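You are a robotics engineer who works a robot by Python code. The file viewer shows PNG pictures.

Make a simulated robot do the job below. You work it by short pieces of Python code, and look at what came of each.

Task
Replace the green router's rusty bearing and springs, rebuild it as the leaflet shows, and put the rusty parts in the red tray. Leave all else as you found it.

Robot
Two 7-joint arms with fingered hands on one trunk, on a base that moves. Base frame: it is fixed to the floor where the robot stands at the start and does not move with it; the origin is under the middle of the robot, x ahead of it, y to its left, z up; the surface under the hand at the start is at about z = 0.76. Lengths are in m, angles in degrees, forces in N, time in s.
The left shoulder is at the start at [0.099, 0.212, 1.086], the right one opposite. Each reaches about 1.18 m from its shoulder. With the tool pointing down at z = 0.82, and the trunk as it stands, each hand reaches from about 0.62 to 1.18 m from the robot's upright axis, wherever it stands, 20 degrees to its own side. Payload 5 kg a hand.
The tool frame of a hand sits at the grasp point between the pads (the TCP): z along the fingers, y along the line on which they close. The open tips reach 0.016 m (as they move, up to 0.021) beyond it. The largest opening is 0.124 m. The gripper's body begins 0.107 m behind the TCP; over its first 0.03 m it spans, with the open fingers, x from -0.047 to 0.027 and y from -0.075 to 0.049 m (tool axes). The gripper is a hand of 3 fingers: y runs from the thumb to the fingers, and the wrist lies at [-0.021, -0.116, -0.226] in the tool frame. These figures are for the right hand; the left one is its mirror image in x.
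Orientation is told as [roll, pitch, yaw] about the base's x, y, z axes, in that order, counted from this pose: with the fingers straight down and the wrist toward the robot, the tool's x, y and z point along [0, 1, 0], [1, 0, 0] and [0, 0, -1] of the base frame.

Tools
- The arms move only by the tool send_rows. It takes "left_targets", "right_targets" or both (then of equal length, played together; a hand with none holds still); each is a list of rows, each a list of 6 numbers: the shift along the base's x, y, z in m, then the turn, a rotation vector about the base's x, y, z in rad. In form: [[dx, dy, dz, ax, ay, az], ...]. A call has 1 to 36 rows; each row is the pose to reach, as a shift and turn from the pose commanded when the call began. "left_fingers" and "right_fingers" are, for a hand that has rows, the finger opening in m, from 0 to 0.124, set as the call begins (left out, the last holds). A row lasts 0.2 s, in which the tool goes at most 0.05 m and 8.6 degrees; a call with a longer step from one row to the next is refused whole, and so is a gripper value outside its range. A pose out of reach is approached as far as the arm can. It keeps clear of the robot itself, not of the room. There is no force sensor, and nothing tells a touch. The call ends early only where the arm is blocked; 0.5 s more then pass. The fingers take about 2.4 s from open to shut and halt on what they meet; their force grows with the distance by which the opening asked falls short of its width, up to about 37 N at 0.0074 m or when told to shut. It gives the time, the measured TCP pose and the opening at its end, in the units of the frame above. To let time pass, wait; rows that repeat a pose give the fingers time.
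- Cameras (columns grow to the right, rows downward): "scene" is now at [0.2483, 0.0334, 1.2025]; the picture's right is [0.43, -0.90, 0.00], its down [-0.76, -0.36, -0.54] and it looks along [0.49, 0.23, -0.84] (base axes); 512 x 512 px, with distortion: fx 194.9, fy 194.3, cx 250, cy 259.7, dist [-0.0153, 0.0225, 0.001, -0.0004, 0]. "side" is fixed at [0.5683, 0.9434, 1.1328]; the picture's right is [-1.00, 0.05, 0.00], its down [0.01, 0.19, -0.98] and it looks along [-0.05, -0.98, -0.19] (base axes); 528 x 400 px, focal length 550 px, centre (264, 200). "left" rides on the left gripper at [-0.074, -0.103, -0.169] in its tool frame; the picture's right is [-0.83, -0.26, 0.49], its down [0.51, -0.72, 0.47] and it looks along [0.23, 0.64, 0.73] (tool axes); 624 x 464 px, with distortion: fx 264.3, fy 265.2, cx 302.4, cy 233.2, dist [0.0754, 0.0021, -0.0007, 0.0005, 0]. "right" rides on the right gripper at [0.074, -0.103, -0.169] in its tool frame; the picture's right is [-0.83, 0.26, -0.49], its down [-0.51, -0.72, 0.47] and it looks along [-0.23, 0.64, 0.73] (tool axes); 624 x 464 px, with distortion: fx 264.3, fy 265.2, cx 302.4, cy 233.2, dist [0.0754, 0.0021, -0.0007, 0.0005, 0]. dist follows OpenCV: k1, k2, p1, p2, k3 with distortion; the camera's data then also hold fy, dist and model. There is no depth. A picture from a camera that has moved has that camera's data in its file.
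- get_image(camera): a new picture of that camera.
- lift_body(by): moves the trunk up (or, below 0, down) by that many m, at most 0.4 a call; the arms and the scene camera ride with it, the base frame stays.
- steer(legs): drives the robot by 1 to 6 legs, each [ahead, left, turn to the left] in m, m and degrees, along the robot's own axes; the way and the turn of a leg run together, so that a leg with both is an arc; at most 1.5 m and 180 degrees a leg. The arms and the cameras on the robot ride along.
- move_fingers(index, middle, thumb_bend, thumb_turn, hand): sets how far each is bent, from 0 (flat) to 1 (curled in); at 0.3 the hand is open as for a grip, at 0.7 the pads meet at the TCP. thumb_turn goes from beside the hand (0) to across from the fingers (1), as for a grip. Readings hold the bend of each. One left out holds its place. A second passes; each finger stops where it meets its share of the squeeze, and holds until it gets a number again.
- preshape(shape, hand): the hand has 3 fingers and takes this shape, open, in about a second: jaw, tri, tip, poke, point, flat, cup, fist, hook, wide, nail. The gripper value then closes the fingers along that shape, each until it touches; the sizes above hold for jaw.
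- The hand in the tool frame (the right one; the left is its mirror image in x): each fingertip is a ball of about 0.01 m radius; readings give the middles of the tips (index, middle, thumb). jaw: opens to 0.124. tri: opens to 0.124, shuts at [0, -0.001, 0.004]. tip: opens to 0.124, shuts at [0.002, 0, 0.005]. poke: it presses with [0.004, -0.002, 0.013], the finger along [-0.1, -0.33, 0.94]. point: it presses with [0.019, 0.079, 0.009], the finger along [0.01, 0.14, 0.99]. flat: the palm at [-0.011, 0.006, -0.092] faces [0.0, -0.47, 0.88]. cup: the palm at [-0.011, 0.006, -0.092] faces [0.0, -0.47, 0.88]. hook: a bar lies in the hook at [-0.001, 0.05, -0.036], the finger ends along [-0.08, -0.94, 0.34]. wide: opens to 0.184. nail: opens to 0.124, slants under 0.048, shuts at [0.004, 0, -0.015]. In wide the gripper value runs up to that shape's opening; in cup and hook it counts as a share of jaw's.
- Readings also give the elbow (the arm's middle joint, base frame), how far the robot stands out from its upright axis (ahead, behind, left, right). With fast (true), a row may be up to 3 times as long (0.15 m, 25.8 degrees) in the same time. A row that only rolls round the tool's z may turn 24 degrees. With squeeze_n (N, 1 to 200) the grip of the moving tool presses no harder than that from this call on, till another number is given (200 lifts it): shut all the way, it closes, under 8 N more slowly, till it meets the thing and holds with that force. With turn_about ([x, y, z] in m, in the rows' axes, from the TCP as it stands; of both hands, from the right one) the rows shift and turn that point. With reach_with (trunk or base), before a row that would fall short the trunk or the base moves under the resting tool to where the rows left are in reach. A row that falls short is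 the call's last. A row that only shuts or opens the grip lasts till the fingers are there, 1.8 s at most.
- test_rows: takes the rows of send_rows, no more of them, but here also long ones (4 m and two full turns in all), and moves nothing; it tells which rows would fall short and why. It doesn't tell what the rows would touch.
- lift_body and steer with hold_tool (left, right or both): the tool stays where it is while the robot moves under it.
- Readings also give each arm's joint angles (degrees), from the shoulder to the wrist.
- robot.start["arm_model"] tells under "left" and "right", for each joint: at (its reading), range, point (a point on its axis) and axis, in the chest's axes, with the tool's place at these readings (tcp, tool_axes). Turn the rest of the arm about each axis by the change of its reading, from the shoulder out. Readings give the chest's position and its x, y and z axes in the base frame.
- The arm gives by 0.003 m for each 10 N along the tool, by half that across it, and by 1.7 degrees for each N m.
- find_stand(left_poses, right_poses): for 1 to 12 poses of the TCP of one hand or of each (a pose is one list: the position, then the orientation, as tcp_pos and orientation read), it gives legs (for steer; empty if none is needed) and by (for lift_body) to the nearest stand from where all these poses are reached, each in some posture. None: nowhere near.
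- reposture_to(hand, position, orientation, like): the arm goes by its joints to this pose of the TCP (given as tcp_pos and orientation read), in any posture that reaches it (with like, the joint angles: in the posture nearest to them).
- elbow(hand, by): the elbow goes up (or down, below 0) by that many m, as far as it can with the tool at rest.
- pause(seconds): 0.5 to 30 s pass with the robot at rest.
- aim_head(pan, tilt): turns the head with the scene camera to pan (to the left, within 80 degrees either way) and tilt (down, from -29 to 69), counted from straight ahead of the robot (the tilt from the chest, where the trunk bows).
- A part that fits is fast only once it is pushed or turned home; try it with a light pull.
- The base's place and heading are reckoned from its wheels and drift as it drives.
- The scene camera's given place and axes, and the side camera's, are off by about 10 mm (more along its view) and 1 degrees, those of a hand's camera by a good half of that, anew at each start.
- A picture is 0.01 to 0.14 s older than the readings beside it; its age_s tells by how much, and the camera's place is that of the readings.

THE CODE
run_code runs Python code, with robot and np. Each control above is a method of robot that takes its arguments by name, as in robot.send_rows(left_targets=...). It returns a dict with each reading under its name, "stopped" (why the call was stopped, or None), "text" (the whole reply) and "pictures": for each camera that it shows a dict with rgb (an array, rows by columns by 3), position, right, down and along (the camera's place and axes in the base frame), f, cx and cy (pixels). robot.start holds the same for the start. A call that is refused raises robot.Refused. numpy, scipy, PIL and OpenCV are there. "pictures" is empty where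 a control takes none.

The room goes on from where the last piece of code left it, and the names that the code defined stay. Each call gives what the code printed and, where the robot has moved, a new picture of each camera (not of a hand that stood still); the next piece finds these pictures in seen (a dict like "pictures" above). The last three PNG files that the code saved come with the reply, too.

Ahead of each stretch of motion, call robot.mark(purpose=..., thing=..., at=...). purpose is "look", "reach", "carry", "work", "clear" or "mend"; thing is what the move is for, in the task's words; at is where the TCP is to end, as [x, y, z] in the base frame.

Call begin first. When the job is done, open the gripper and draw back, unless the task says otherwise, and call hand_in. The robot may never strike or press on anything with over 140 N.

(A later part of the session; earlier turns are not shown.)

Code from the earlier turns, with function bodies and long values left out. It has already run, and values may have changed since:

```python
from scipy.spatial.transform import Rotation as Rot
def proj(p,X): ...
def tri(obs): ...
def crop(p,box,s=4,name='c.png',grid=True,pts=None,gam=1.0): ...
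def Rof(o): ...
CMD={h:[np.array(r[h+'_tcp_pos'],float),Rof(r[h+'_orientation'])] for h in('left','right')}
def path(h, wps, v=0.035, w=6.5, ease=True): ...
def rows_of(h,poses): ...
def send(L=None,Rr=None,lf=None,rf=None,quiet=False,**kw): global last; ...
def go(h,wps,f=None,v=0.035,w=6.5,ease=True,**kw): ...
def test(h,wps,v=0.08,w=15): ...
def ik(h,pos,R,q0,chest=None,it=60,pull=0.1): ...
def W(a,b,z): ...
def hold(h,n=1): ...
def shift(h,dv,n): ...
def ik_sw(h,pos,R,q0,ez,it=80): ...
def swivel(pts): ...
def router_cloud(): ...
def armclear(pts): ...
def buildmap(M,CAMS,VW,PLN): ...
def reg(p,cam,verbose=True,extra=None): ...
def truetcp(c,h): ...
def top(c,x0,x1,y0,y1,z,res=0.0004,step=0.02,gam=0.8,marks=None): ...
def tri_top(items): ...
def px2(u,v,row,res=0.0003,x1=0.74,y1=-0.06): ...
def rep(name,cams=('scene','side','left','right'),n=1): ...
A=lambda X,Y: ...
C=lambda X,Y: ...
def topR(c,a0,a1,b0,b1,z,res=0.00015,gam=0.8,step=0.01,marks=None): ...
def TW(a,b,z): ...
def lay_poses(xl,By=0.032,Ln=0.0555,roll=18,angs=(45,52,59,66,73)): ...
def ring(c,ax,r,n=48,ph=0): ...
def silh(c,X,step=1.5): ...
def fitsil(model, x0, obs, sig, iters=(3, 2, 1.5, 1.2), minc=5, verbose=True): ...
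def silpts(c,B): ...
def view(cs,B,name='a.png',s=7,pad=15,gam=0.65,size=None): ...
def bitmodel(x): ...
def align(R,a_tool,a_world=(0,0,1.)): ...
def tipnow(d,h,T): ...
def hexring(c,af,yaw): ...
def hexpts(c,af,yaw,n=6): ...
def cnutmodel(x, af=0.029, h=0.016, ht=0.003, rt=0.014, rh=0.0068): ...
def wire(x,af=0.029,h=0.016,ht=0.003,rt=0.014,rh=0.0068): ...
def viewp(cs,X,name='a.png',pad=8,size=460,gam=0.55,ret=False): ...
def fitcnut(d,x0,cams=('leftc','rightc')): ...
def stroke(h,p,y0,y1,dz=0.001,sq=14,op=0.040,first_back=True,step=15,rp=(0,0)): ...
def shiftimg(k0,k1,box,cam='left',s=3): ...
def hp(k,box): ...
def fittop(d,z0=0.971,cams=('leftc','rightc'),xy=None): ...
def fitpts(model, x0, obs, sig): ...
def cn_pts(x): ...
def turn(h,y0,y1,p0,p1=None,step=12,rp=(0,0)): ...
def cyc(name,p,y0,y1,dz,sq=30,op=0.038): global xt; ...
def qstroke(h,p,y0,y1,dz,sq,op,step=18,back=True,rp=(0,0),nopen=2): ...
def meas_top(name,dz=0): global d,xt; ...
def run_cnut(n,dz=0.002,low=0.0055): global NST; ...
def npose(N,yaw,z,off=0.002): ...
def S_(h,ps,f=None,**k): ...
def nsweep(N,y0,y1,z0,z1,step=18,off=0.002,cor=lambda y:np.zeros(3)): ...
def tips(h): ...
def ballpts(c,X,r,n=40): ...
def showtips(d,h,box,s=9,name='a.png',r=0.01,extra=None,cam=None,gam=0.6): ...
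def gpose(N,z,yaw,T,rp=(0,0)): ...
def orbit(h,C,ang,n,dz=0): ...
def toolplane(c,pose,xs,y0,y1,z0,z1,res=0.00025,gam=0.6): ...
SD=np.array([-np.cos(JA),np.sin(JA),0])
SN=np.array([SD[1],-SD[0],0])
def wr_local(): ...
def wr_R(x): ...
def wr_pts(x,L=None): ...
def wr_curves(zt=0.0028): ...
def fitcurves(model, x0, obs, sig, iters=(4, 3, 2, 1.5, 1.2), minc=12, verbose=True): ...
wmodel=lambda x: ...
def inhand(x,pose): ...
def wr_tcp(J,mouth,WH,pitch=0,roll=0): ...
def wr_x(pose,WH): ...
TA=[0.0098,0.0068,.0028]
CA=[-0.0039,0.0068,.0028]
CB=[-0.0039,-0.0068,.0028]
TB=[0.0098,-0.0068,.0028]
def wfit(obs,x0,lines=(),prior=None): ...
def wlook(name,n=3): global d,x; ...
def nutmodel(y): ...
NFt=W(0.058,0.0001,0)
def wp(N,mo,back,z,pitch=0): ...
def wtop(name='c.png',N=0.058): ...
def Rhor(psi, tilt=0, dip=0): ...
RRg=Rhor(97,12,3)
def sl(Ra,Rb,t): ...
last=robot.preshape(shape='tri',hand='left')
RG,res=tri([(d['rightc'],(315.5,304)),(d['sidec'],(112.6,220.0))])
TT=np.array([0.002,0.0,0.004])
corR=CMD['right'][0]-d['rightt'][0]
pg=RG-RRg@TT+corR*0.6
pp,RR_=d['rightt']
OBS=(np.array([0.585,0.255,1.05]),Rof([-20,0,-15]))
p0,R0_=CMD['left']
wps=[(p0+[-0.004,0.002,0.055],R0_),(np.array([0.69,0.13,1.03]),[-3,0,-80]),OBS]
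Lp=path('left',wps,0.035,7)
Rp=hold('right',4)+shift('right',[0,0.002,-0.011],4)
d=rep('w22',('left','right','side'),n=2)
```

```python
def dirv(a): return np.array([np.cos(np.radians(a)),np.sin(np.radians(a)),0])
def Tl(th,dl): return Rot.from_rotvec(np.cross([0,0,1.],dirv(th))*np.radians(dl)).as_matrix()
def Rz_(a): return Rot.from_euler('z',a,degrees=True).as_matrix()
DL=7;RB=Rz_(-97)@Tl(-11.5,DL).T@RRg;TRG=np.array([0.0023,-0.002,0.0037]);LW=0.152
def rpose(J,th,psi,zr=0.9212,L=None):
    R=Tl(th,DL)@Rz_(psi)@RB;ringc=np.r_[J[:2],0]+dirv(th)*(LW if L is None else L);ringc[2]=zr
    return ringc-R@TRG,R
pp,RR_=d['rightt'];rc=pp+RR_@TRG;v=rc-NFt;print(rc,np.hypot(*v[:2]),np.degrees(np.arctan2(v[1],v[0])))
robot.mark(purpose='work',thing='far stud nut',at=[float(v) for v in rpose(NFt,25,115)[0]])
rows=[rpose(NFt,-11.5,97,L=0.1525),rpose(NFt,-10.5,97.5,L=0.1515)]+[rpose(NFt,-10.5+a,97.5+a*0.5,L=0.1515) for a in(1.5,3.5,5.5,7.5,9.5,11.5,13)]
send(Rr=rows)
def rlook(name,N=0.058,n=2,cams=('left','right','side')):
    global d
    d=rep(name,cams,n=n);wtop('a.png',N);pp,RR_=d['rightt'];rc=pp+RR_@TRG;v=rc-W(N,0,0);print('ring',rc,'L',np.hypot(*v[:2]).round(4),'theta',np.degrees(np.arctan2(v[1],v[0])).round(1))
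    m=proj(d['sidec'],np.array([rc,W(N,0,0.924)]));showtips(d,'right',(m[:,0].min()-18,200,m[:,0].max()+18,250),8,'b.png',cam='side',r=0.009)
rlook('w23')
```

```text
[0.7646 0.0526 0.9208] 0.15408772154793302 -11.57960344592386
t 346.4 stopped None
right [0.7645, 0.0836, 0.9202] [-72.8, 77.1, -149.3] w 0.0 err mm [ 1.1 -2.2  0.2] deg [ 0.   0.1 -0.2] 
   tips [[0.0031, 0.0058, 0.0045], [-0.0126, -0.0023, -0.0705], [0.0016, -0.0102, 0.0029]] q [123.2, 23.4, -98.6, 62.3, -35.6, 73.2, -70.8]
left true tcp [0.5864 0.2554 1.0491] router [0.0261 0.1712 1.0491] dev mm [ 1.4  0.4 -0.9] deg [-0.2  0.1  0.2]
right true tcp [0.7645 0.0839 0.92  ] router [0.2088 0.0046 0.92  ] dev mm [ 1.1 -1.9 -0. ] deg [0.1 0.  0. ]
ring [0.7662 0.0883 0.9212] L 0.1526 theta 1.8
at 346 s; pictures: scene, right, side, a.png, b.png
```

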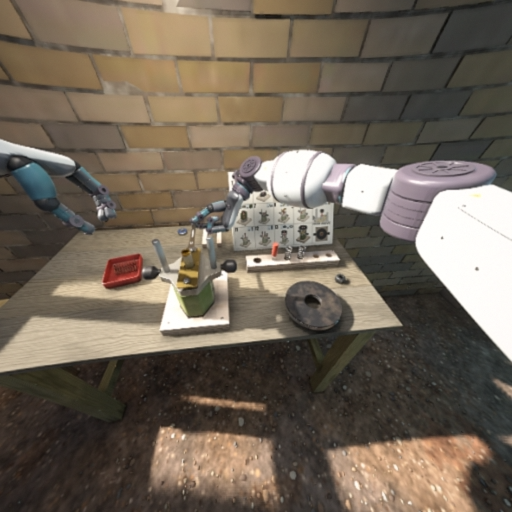

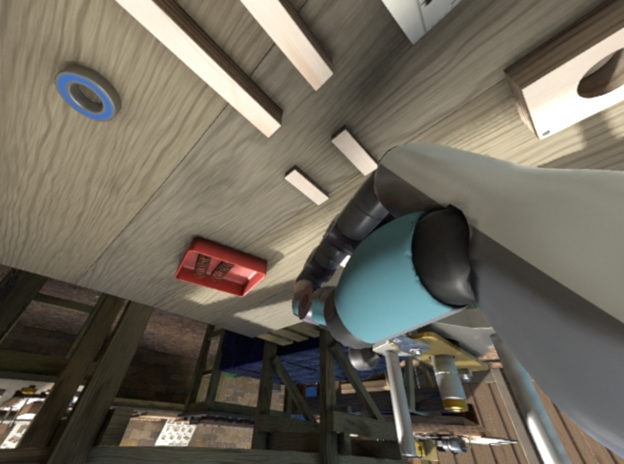

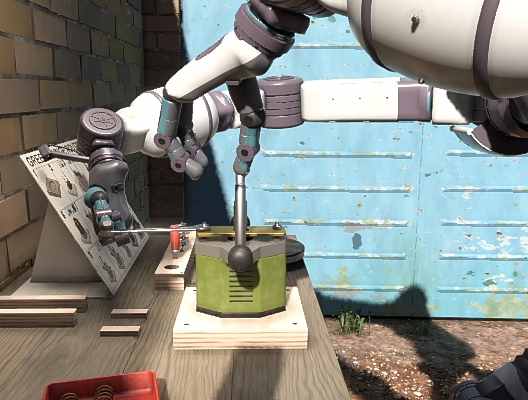

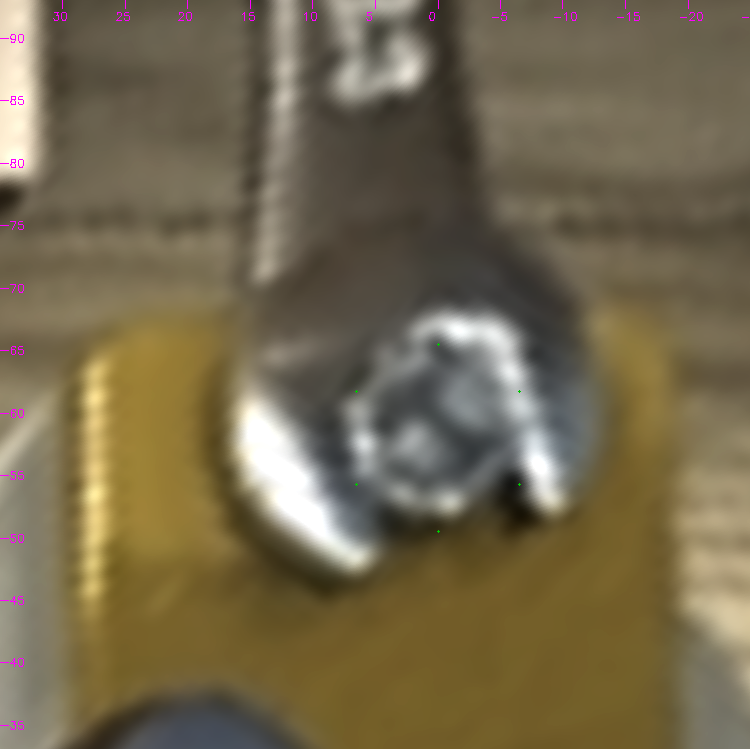

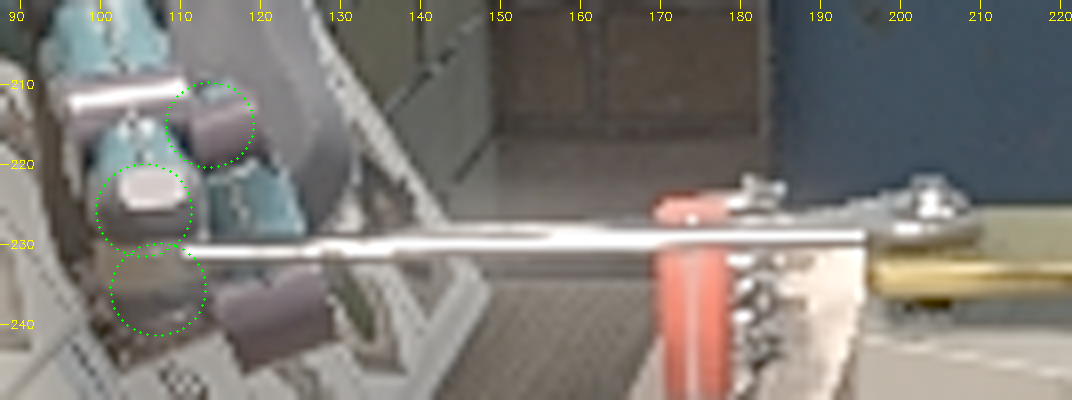

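```python
ths=np.linspace(2.5,48,13)[1:]
rows=[rpose(NFt,t,104+(t-2.5)*21/45.5,L=0.1513,zr=0.9215) for t in ths]
print(robot.test_rows(right_targets=rows_of('right',rows))['text'])
send(Rr=rows)
rlook('w24')
```

```text
every row is in reach
right fingertips at the last pose, as now bent (base frame): [[0.714, 0.197, 0.913], [0.746, 0.128, 0.933], [0.715, 0.197, 0.929]]
t 349.2 stopped None
right [0.7153, 0.1917, 0.9191] [-60.8, 76.2, -116.3] w 0.0 err mm [ 0.3  0.4 -1.4] deg [ 0.1 -0.  -0. ] 
   tips [[0.0031, 0.0058, 0.0045], [-0.0124, -0.0021, -0.0716], [0.0014, -0.0109, 0.0029]] q [123.5, 7.1, -98.7, 48.1, -37.5, 88.6, -81.8]
left true tcp [0.5864 0.2559 1.049 ] router [0.0261 0.1716 1.049 ] dev mm [ 1.4  0.9 -1. ] deg [-0.2  0.1  0.2]
right true tcp [0.7152 0.1909 0.9201] router [0.1566 0.1102 0.9201] dev mm [ 0.3 -0.4 -0.4] deg [0.3 0.  0.1]
ring [0.7152 0.1956 0.9212] L 0.1512 theta 47.9
at 349 s; pictures: scene, right, side, a.png, b.png
```

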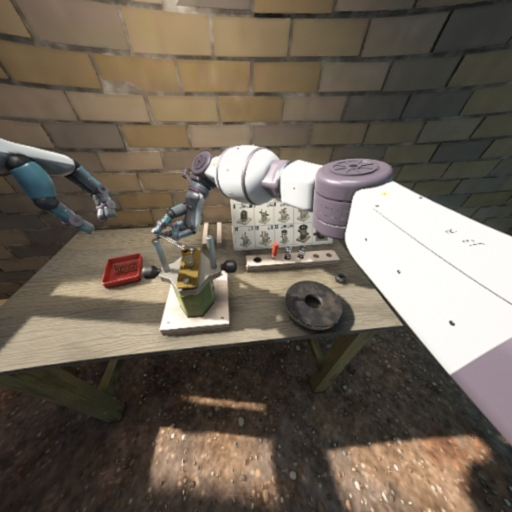

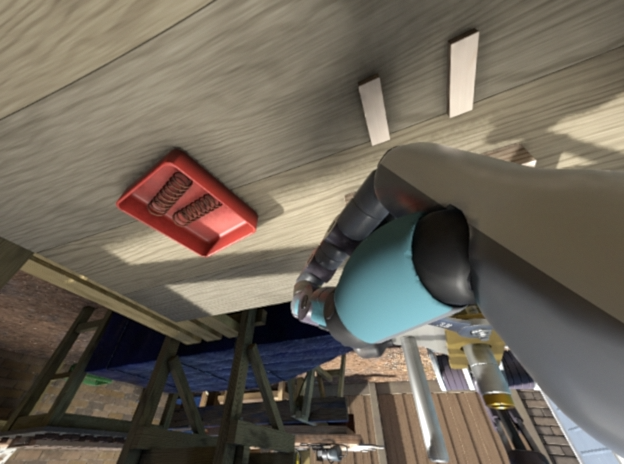

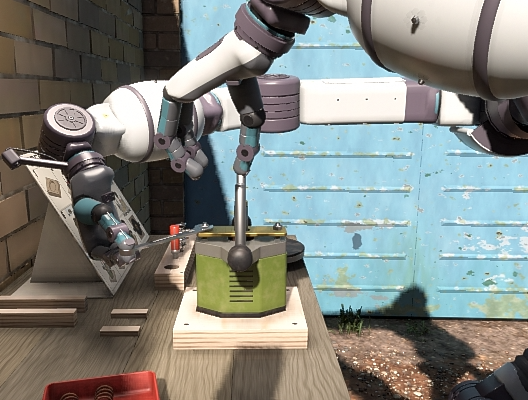

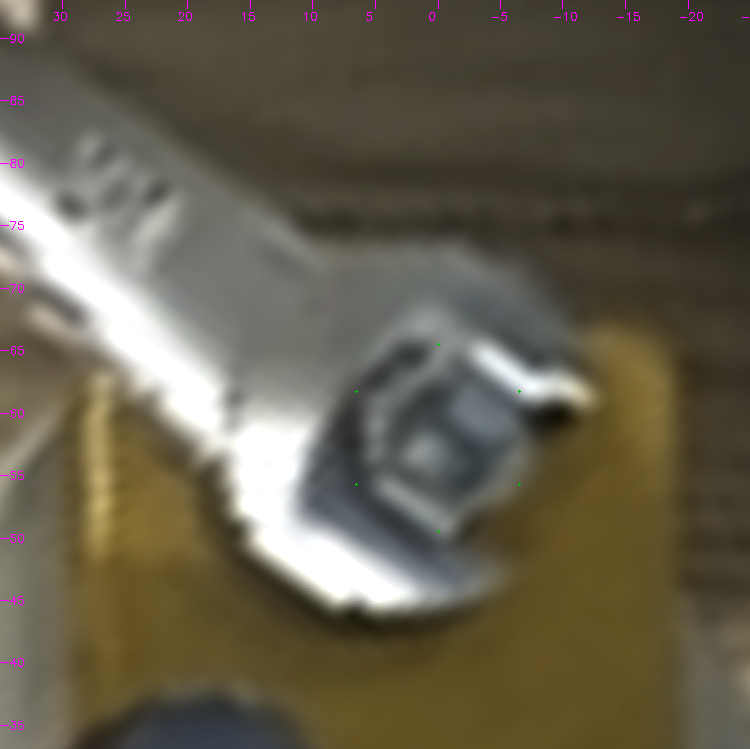

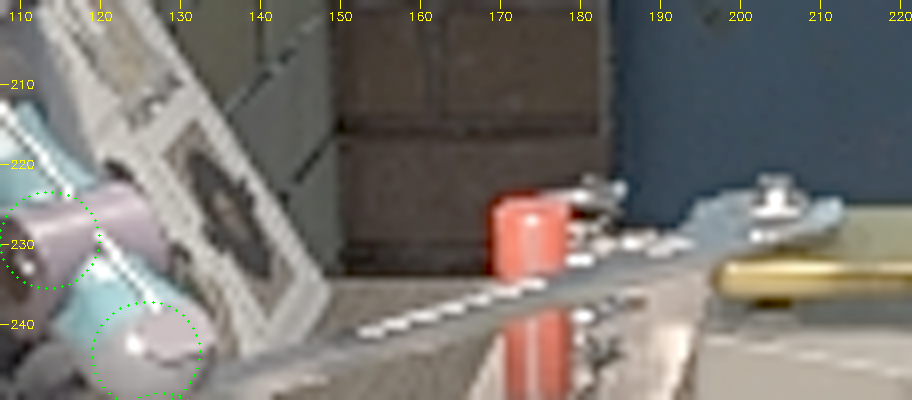

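```python
robot.mark(purpose='carry',thing='wrench',at=[0.74,0.2,0.985])
bk=dirv(64)
rows=[rpose(NFt+bk*b,48,125,L=0.1513,zr=z) for b,z in((0.003,0.9217),(0.008,0.9222),(0.015,0.923),(0.022,0.927),(0.027,0.94),(0.03,0.96),(0.03,0.977),(0.03,0.985))]
send(Rr=rows)
d=rep('w25',('left','right','side'),n=3)
pp,RR_=d['rightt'];rc=pp+RR_@TRG;print(rc)
xw=np.r_[rc-dirv(48)*0.152+[0,0,0.003],48-164,0,0]
viewp([d['leftc'],d['sidec'],d['rightc']],wr_pts(xw),size=600,gam=0.7)
```

```text
t 351.3 stopped None
right [0.7281, 0.2188, 0.9857] [-60.6, 76.1, -115.9] w 0.0 err mm [-0.   0.5  1.7] deg [ 0.  -0.   0.2] 
   tips [[0.0042, 0.0044, 0.005], [-0.0124, -0.0021, -0.0716], [-0.0017, -0.0098, 0.003]] q [126.4, 2.1, -97.0, 40.6, -36.2, 93.3, -80.3]
left true tcp [0.5858 0.2558 1.0494] router [0.0255 0.1715 1.0494] dev mm [ 0.8  0.8 -0.6] deg [-0.2  0.1  0.2]
right true tcp [0.7276 0.2193 0.9858] router [0.1682 0.1389 0.9858] dev mm [-0.5  1.   1.9] deg [ 0.2 -0.1  0. ]
[0.7275 0.2239 0.9869]
at 351 s; pictures: scene, right, side, a.png
```

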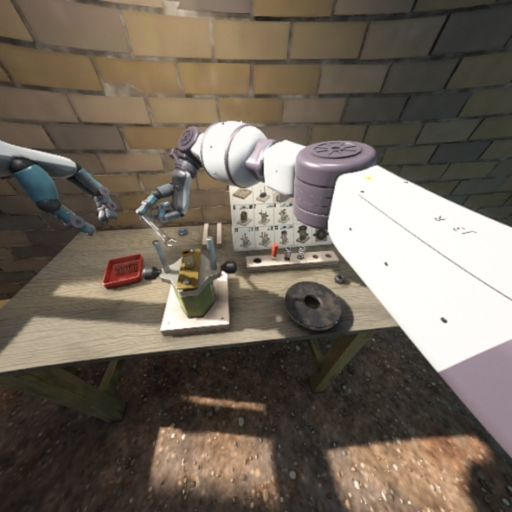

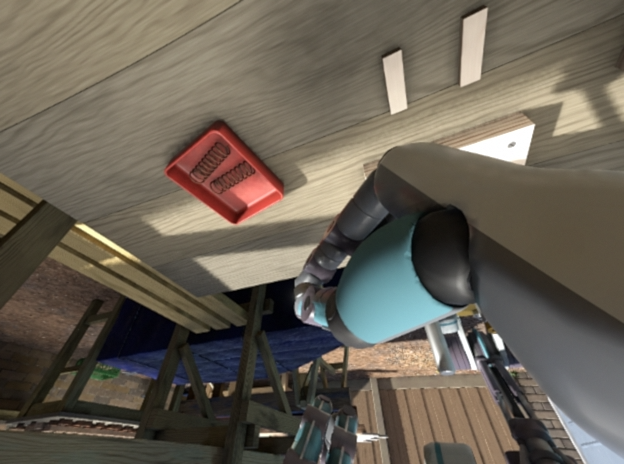

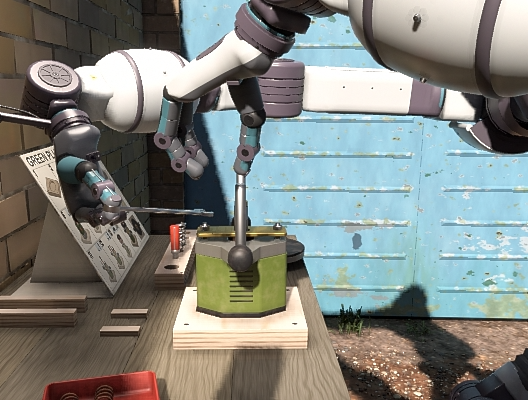

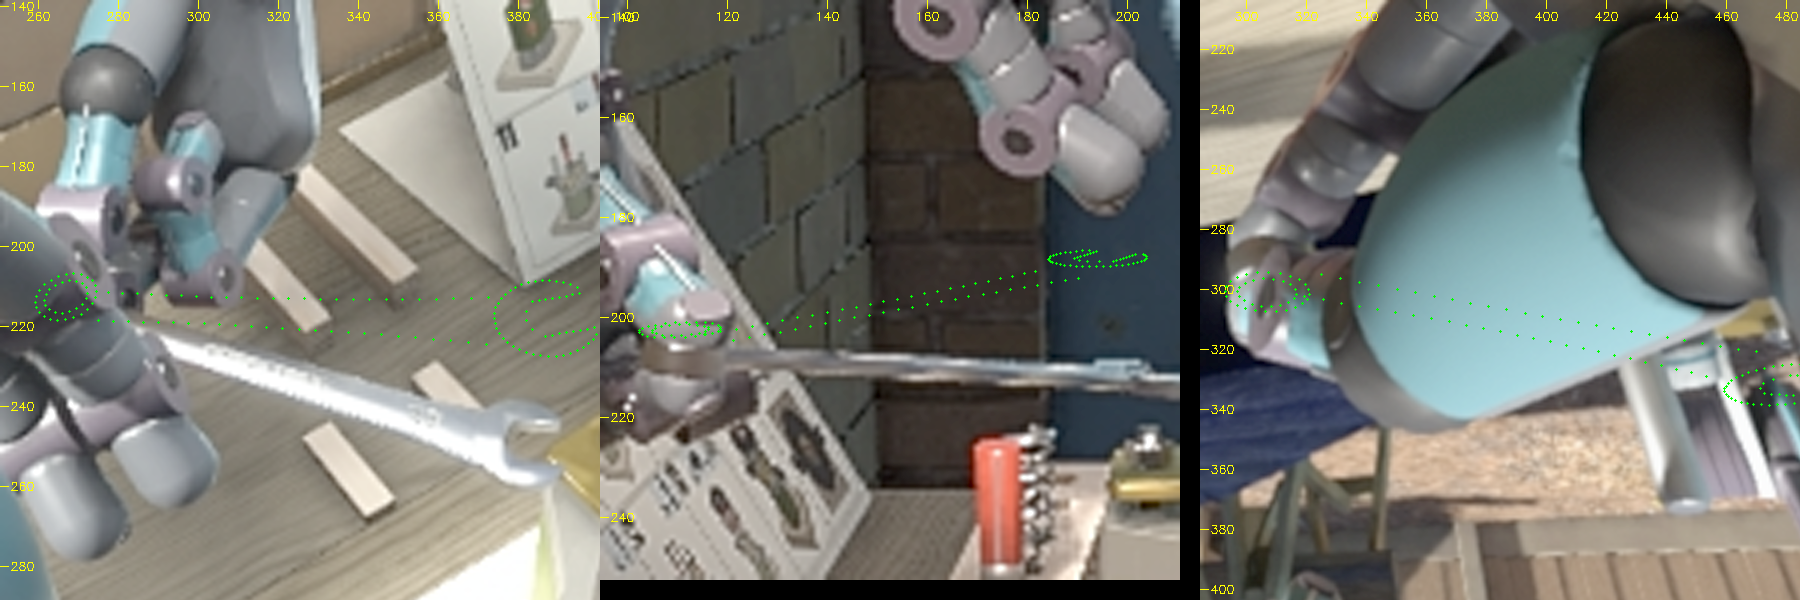

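```python
crop(d['left'],(355,225,405,270),16,'a.png',gam=1.2)
crop(d['side'],(175,198,225,225),18,'b.png',gam=0.7)
```

```text
at 351 s; pictures: a.png, b.png
```

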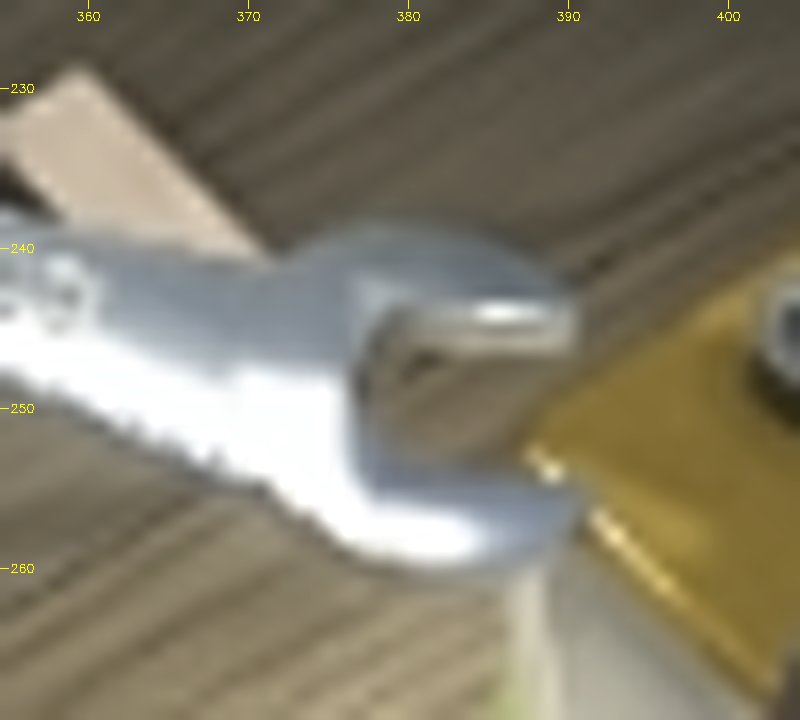

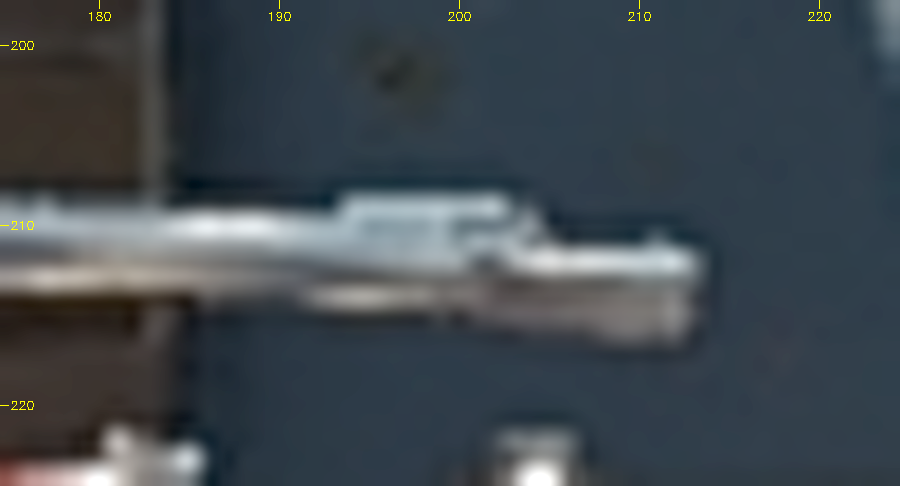

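```python
cl,cs=d['leftc'],d['sidec']
RGL=SD*0.152-[0,0,0.003]
def ringprior(d,s=0.0012):
    pp,R=d['rightt'];t=np.array(d['r']['right_fingertips']);rc=pp+R@((t[0]+t[2])/2*0.5+TRG*0.5)
    return lambda x:(wr_pts(x,np.array([RGL]))[0]-rc)/s
x25=wfit([(cl,(390.3,243.7),TA,.5),(cl,(379.3,243.5),CA,.6),(cl,(378.7,253.7),CB,.6),(cl,(390.5,255),TB,.6),(cs,(204.5,209.3),TA,1),(cs,(213.3,212),TB,.7),(cs,(212.7,215.5),[0.0098,-0.0068,-.0028],.7)],np.r_[xw[:2],0.95,-120,13,0],
  lines=[(cs,uv,SD*0.03-SN*0.0075,SD*0.13-SN*0.0058,0.7) for uv in((130,209.5),(182,212.7))],prior=ringprior(d))
viewp([d['leftc'],d['sidec']],wr_pts(x25),size=700,gam=0.7)
WHr=inhand(x25,d['rightt']);print(WHr);print('normal in tool',WHr[1][:,2],'shank(ring->jaw) in tool',-WHr[1]@SD)
```

```text
[   0.6116    0.1303    0.9596 -124.8215   11.1433   11.9936] [ 0.4  1.4 -0.8  0.7  1.2  1.3  1.3  0.1  0.3 -1.  -2.4 -0.7 -3.  -0.7 -0.9 -0.6  0.8  0.5 -1. ]
(array([-0.1373,  0.0565, -0.0026]), array([[-0.8782,  0.2601, -0.4014],
       [ 0.3581, -0.199 , -0.9122],
       [-0.3172, -0.9449,  0.0816]]))
normal in tool [-0.4014 -0.9122  0.0816] shank(ring->jaw) in tool [-0.9158  0.3991 -0.0444]
at 351 s; pictures: a.png
```

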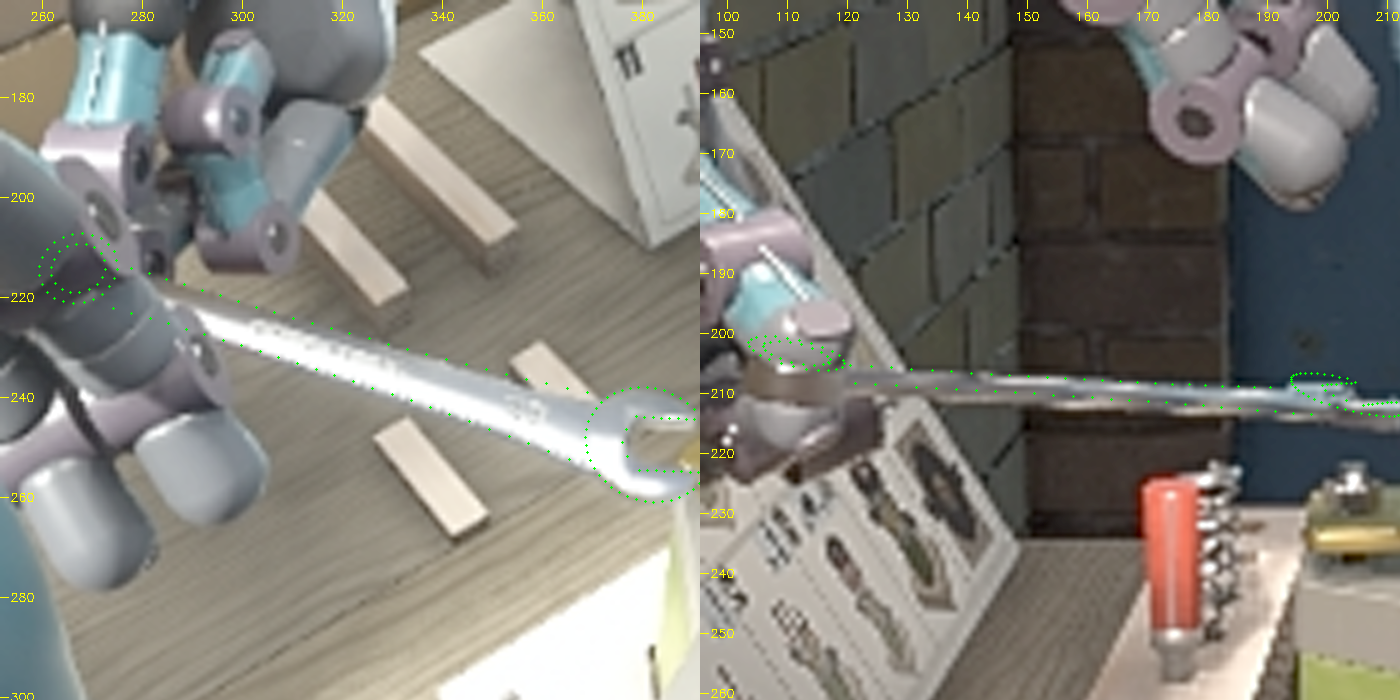

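```python
N0=np.array([-0.164,-1,0.108]);KS=0.277
def Rgam(wd,gam,n0=None,k=None):
    # hand orientation that levels the wrench pointing (ring->jaw) to wd, at angle gam in the pinch
    n0=N0 if n0 is None else n0;k=KS if k is None else k
    u=np.array([np.sin(np.radians(gam)),0,np.cos(np.radians(gam))]);n=n0+k*u;n/=np.linalg.norm(n);u=u-n*(u@n);u/=np.linalg.norm(u)
    A=np.c_[u,np.cross(n,u),n];B=np.c_[dirv(wd),dirv(wd+90),[0,0,1.]];return B@A.T
def ringpose(rc,wd,gam,**k):
    R=Rgam(wd,gam,**k);return np.array(rc)-R@TRG,R
print(np.degrees(Rot.from_matrix(Rgam(219,-94)@CMD['right'][1].T).as_rotvec()))
COL=W(0,-0.06,0)
wpsA=[ringpose([0.745,0.16,1.0],205,-94),ringpose([0.75,0.03,1.0],170,-94),ringpose([0.70,-0.07,0.995],132,-94),ringpose(COL-0.128*dirv(116)+[0,0,0.985],101,-94)]
wpsB=[]
for t in np.linspace(0,1,9)[1:]:
    a=116-44*t;wpsB.append(ringpose(COL-0.128*dirv(a)+[0,0,0.98],a-7.5,-94+(45+94)*t))
q=np.array(last['right_joint angles'])
for p,R in path('right',wpsA+wpsB+[ringpose(W(-0.058,0,0.93)+dirv(222.5)*0.175,42.5,37),ringpose(W(-0.058,0,0.921)+dirv(272)*0.152,92,10)],0.06,14,False):
    q,e,m,pts=ik('right',p,R,q,it=40);print(p.round(3),q.round(0),round(e,4),round(m),'elb',pts[3].round(2),'wr',pts[5].round(2))
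```

```text
[ 2.9783 15.9759 -2.8169]
[0.737 0.181 0.993] [124.  10. -93.  48. -32.  89. -70.] 0.0 26 elb [ 0.48 -0.26  1.13] wr [ 0.85 -0.02  1.11]
[0.744 0.14  0.999] [122.  19. -90.  59. -30.  81. -60.] 0.0 34 elb [ 0.47 -0.34  1.11] wr [ 0.83 -0.08  1.09]
[0.745 0.089 0.999] [121.  31. -89.  75. -34.  65. -50.] 0.0 49 elb [ 0.43 -0.43  1.11] wr [ 0.77 -0.14  1.09]
[0.746 0.039 0.999] [121.  40. -89.  87. -39.  52. -39.] 0.0 49 elb [ 0.39 -0.49  1.11] wr [ 0.72 -0.2   1.09]
[ 0.732 -0.     0.997] [122.  48. -92. 100. -50.  37. -22.] 0.0 44 elb [ 0.35 -0.55  1.12] wr [ 0.65 -0.22  1.09]
[ 0.713 -0.035  0.996] [ 129.   54. -101.  112.  -72.   23.    7.] 0.0 32 elb [ 0.31 -0.58  1.15] wr [ 0.58 -0.23  1.09]
[ 0.694 -0.07   0.994] [ 127.   58.  -99.  121. -116.   25.   55.] 0.0 23 elb [ 0.29 -0.6   1.14] wr [ 0.52 -0.23  1.09]
[ 0.655 -0.078  0.989] [ 112.   58.  -82.  131. -141.   46.   81.] 0.0 13 elb [ 0.28 -0.6   1.07] wr [ 0.45 -0.19  1.09]
[ 0.615 -0.086  0.985] [ 104.   53.  -77.  139. -154.   68.   95.] 0.0 5 elb [ 0.3  -0.58  1.03] wr [ 0.39 -0.14  1.08]
[ 0.6   -0.091  0.981] [  96.   58.  -70.  141. -153.   58.   86.] 0.0 3 elb [ 0.26 -0.6   1.01] wr [ 0.38 -0.18  1.07]
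[ 0.59  -0.096  0.978] [  88.   65.  -63.  139. -144.   39.   68.] 0.0 5 elb [ 0.2  -0.63  1.01] wr [ 0.39 -0.23  1.05]
[ 0.577 -0.1    0.978] [  92.   71.  -70.  135. -122.   21.   41.] 0.0 9 elb [ 0.17 -0.65  1.04] wr [ 0.41 -0.28  1.03]
[ 0.563 -0.103  0.978] [ 96.  74. -75. 130. -65.  17. -24.] 0.0 14 elb [ 0.16 -0.66  1.06] wr [ 0.43 -0.32  1.02]
[ 0.55  -0.105  0.977] [ 85.  71. -62. 124. -43.  32. -54.] 0.0 20 elb [ 0.16 -0.66  1.03] wr [ 0.47 -0.34  1.01]
[ 0.537 -0.105  0.977] [ 84.  68. -58. 118. -38.  47. -67.] 0.0 26 elb [ 0.17 -0.65  1.01] wr [ 0.51 -0.36  1.01]
[ 0.524 -0.103  0.977] [ 86.  64. -58. 112. -38.  61. -74.] 0.0 32 elb [ 0.2  -0.63  1.  ] wr [ 0.55 -0.35  1.01]
[ 0.502 -0.095  0.973] [ 87.  62. -58. 111. -40.  67. -78.] 0.0 33 elb [ 0.22 -0.62  0.99] wr [ 0.56 -0.34  1.02]
[ 0.451 -0.072  0.956] [ 82.  69. -59. 125. -43.  49. -73.] 0.0 19 elb [ 0.16 -0.65  1.01] wr [ 0.46 -0.32  1.  ]
[ 0.399 -0.049  0.938] [ 77.  75. -64. 138. -53.  30. -65.] 0.0 6 elb [ 0.12 -0.67  1.03] wr [ 0.37 -0.3   0.98]
[ 0.387 -0.039  0.926] [ 77.  75. -67. 140. -59.  24. -60.] 0.0 4 elb [ 0.12 -0.67  1.02] wr [ 0.34 -0.29  0.96]
[ 0.444 -0.054  0.922] [ 78.  68. -61. 126. -45.  44. -71.] 0.0 18 elb [ 0.16 -0.64  0.99] wr [ 0.45 -0.31  0.96]
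[ 0.501 -0.069  0.918] [ 82.  60. -60. 111. -39.  62. -75.] 0.0 33 elb [ 0.22 -0.61  0.96] wr [ 0.55 -0.32  0.95]
at 351 s; pictures: none, as the robot has not moved
```

```python
wpsA=[ringpose([0.735,0.16,0.995],205,-94),ringpose([0.70,0.088,0.99],190,-94),ringpose(COL-0.128*dirv(203)+[0,0,0.983],190,-94)]
wpsB=[]
for t in np.linspace(0,1,13)[1:]:
    a=203-141*t;wd=min(190,a-7.5);psi=96+0.5*t;wpsB.append(ringpose(COL-0.128*dirv(a)+[0,0,0.98-0.008*min(1,t*3)],wd,psi-wd))
print(test('right',wpsA+wpsB))
robot.mark(purpose='carry',thing='wrench',at=[float(v) for v in wpsB[-1][0]])
go('right',wpsA+wpsB[:2],v=0.028,w=6,squeeze_n=18)
d=rep('w26',('left','right','side'),n=1)
crop(d['left'],(340,150,560,340),5,'a.png');crop(d['side'],(130,140,300,250),7,'b.png')
```

```text
every row is in reach
right fingertips at the last pose, as now bent (base frame): [[0.495, -0.084, 0.965], [0.49, -0.161, 0.948], [0.49, -0.091, 0.979]]
t 354.2 stopped None
right [0.6801, 0.0214, 0.9737] [-112.1, 64.8, 163.0] w 0.0 err mm [ 0.7  1.2 -0.8] deg [ 0.1  0.2 -0.2] 
   tips [[0.0034, 0.0057, 0.0047], [-0.0124, -0.0021, -0.0716], [0.0008, -0.0107, 0.003]] q [122.0, 41.5, -95.5, 86.4, -25.3, 63.2, -59.7]
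left true tcp [0.5857 0.256  1.0494] router [0.0254 0.1717 1.0494] dev mm [ 0.7  1.  -0.6] deg [-0.3  0.1  0.2]
right true tcp [0.6805 0.0191 0.9736] router [ 0.1266 -0.0625  0.9736] dev mm [ 1.1 -1.1 -0.9] deg [0.2 0.1 0.1]
at 354 s; pictures: scene, right, side, a.png, b.png
```

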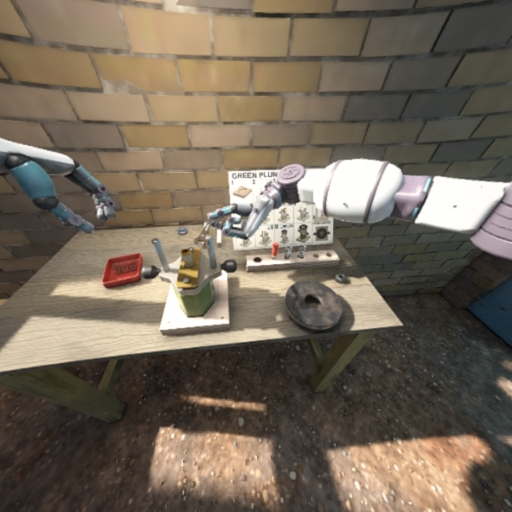

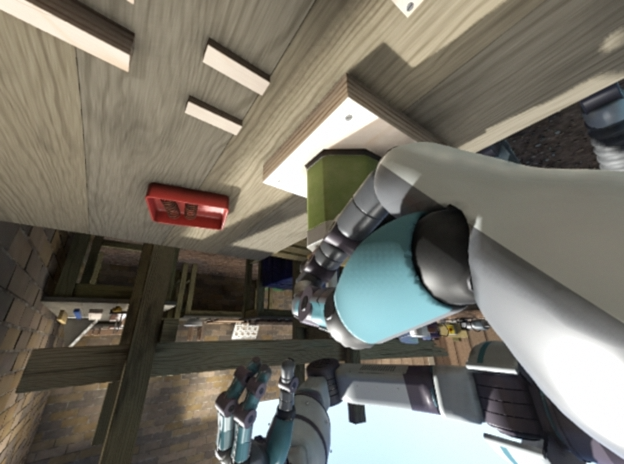

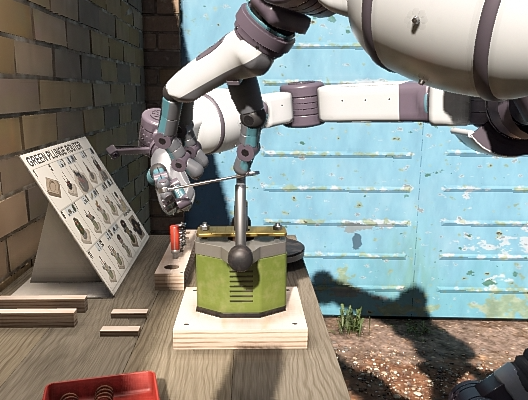

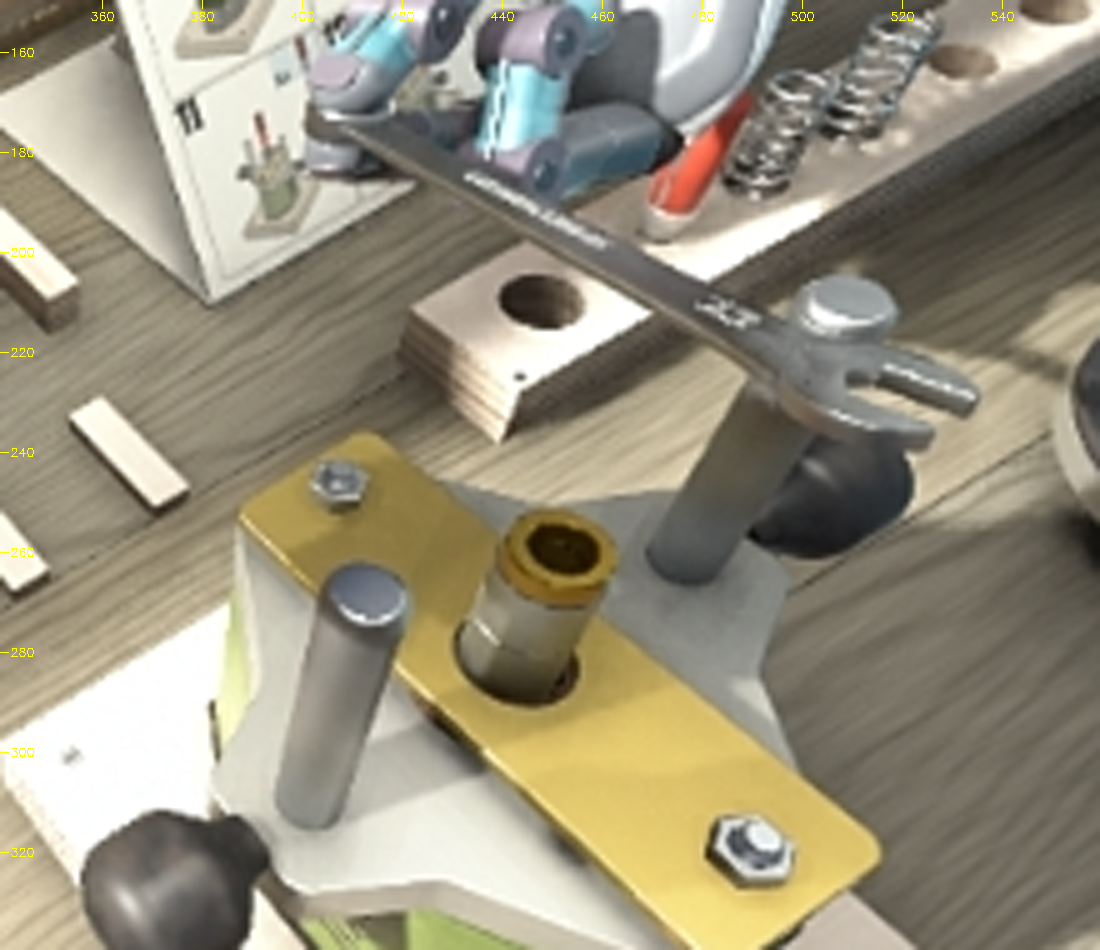

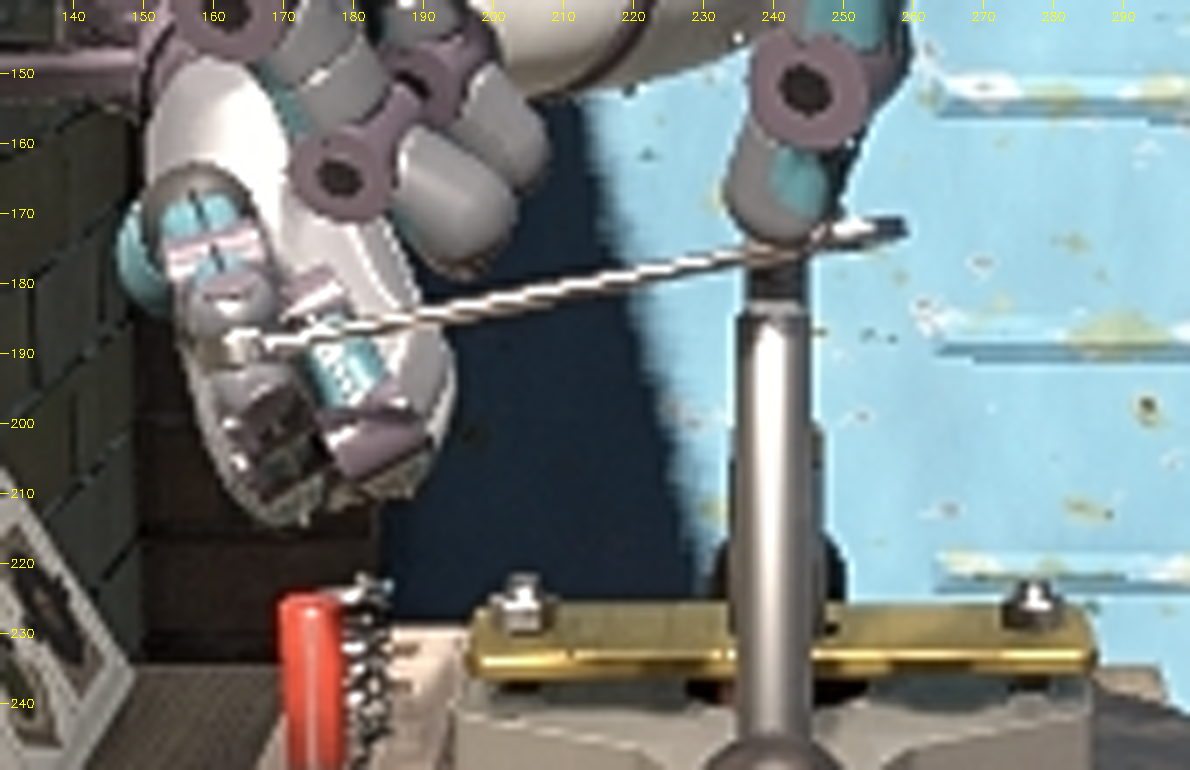

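```python
N0=np.array([-0.11,-1,0.03]);KS=0.13
wpsB=[]
for t in np.linspace(0,1,13)[2:]:
    a=203-141*t;wd=min(190,a-7.5);psi=96+0.5*t;wpsB.append(ringpose(COL-0.126*dirv(a)+[0,0,0.968],wd,psi-wd))
go('right',wpsB[:6],v=0.02,w=5)
d=rep('w27',('left','right','side'),n=1)
crop(d['left'],(380,150,600,340),5,'a.png');crop(d['side'],(160,140,330,250),6,'b.png')
```

```text
t 356.9 stopped None
right [0.6151, -0.0863, 0.9655] [-136.8, 77.9, 140.3] w 0.0 err mm [-1.2  0.6 -0.3] deg [ 0.1 -0.1  0.3] 
   tips [[0.0055, 0.0056, 0.0048], [-0.0124, -0.0021, -0.0716], [0.0038, -0.0097, 0.0027]] q [120.0, 57.1, -94.1, 99.4, -31.4, 59.9, -72.4]
left true tcp [0.5858 0.2557 1.0494] router [0.0255 0.1714 1.0494] dev mm [ 0.8  0.7 -0.6] deg [-0.2  0.1  0.2]
right true tcp [ 0.616  -0.0863  0.9644] router [ 0.0649 -0.1696  0.9644] dev mm [-0.4  0.7 -1.4] deg [0.3 0.1 0.3]
at 357 s; pictures: scene, right, side, a.png, b.png
```

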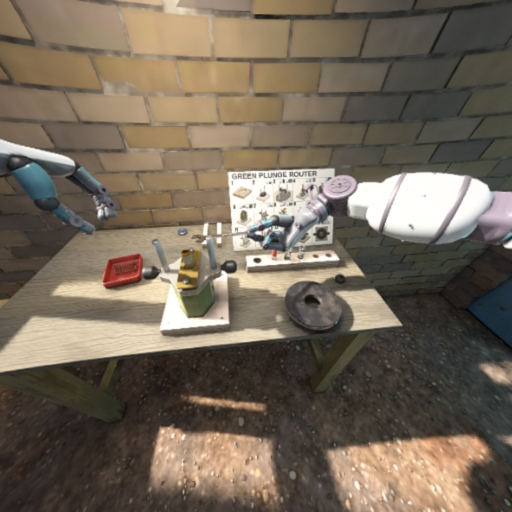

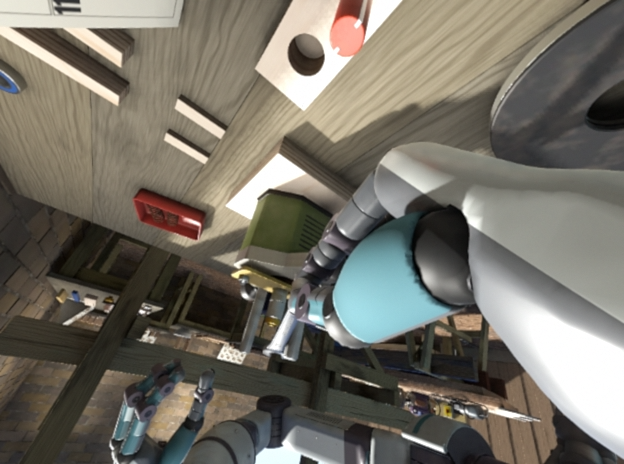

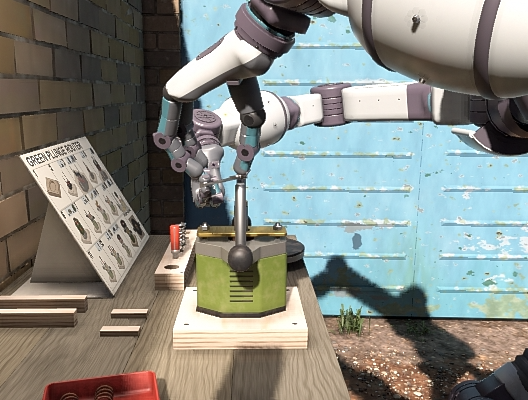

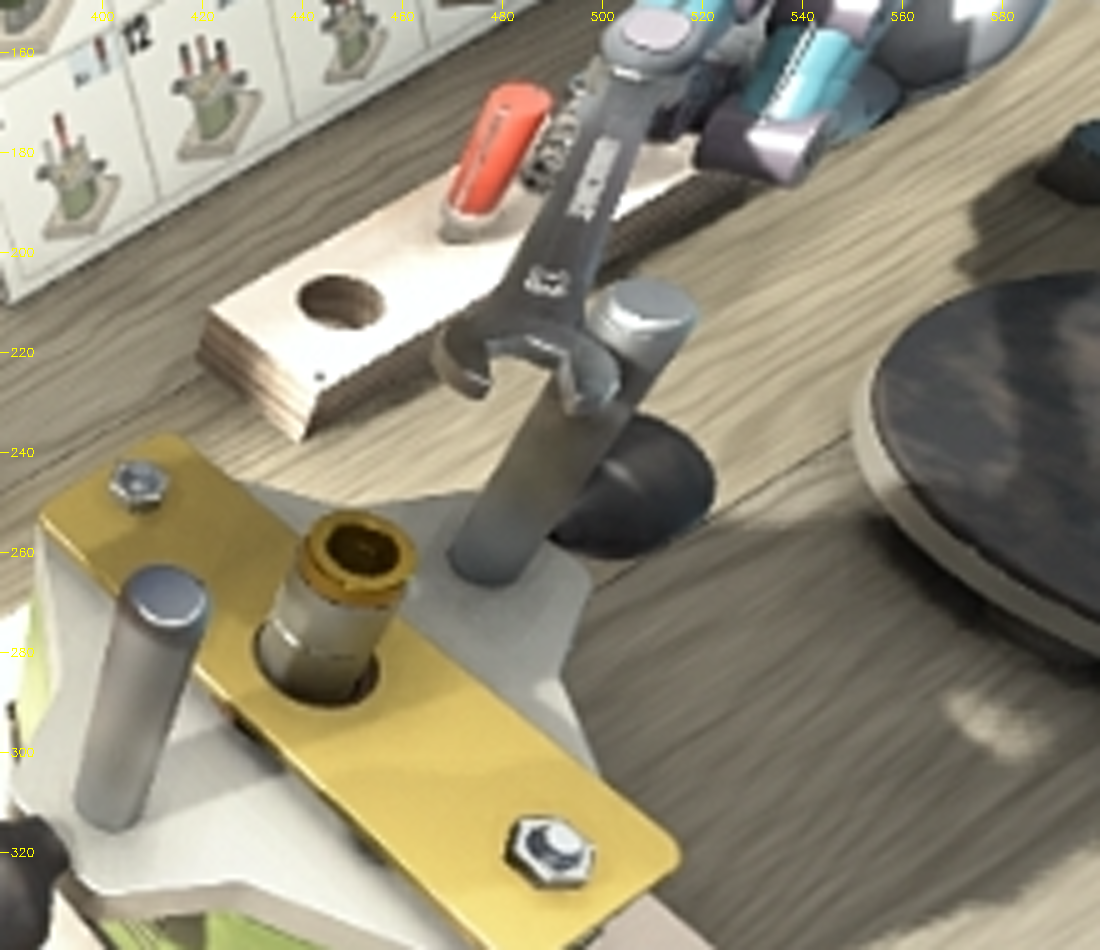

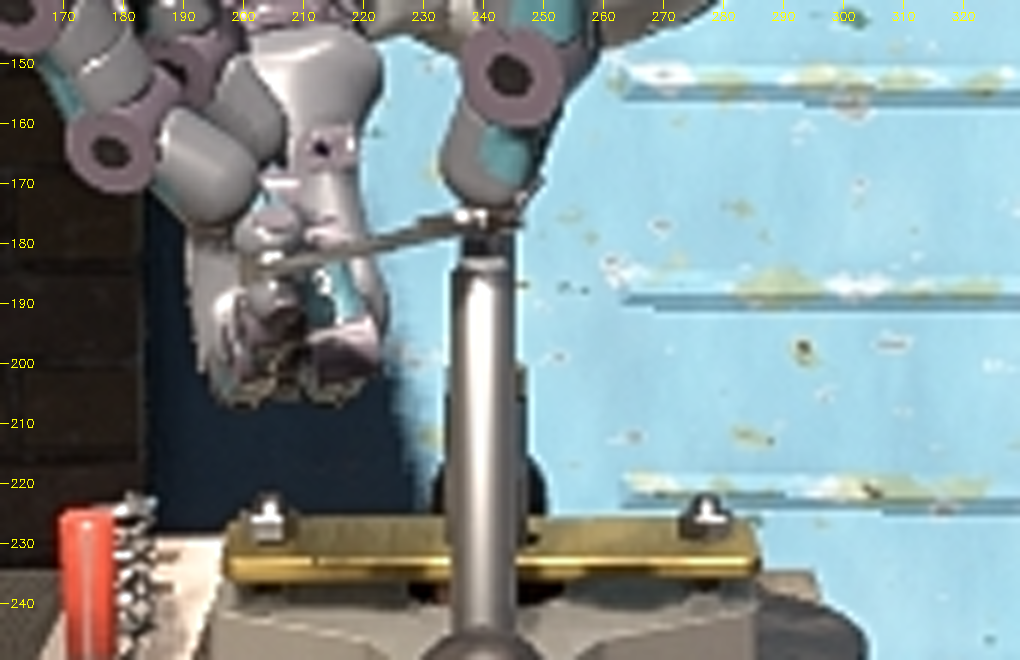

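```python
N0=np.array([-0.11,-1,-0.12]);KS=0.13
wpsB=[]
for t in np.linspace(0,1,13)[8:]:
    a=203-141*t;wd=min(190,a-7.5);psi=96+0.5*t;wpsB.append(ringpose(COL-0.126*dirv(a)+[0,0,0.962],wd,psi-wd))
go('right',wpsB,v=0.02,w=5)
d=rep('w28',('left','right','side'),n=1)
crop(d['left'],(420,150,624,340),5,'a.png');crop(d['side'],(190,140,360,250),6,'b.png')
```

```text
t 359.3 stopped None
right [0.4924, -0.0905, 0.9599] [-43.3, 88.2, -126.8] w 0.0 err mm [-0.6 -0.3 -0.2] deg [ 0.  -0.1  0. ] 
   tips [[0.0045, 0.006, 0.0048], [-0.0124, -0.0021, -0.0716], [0.0048, -0.0107, 0.0027]] q [126.6, 68.7, -98.7, 122.3, -48.4, 51.4, -60.7]
left true tcp [0.5856 0.2557 1.0494] router [0.0253 0.1714 1.0494] dev mm [ 0.6  0.7 -0.6] deg [-0.2  0.1  0.2]
right true tcp [ 0.4925 -0.0903  0.9593] router [-0.0584 -0.177   0.9593] dev mm [-0.5 -0.1 -0.9] deg [ 0.1 -0.2  0.2]
at 359 s; pictures: scene, right, side, a.png, b.png
```

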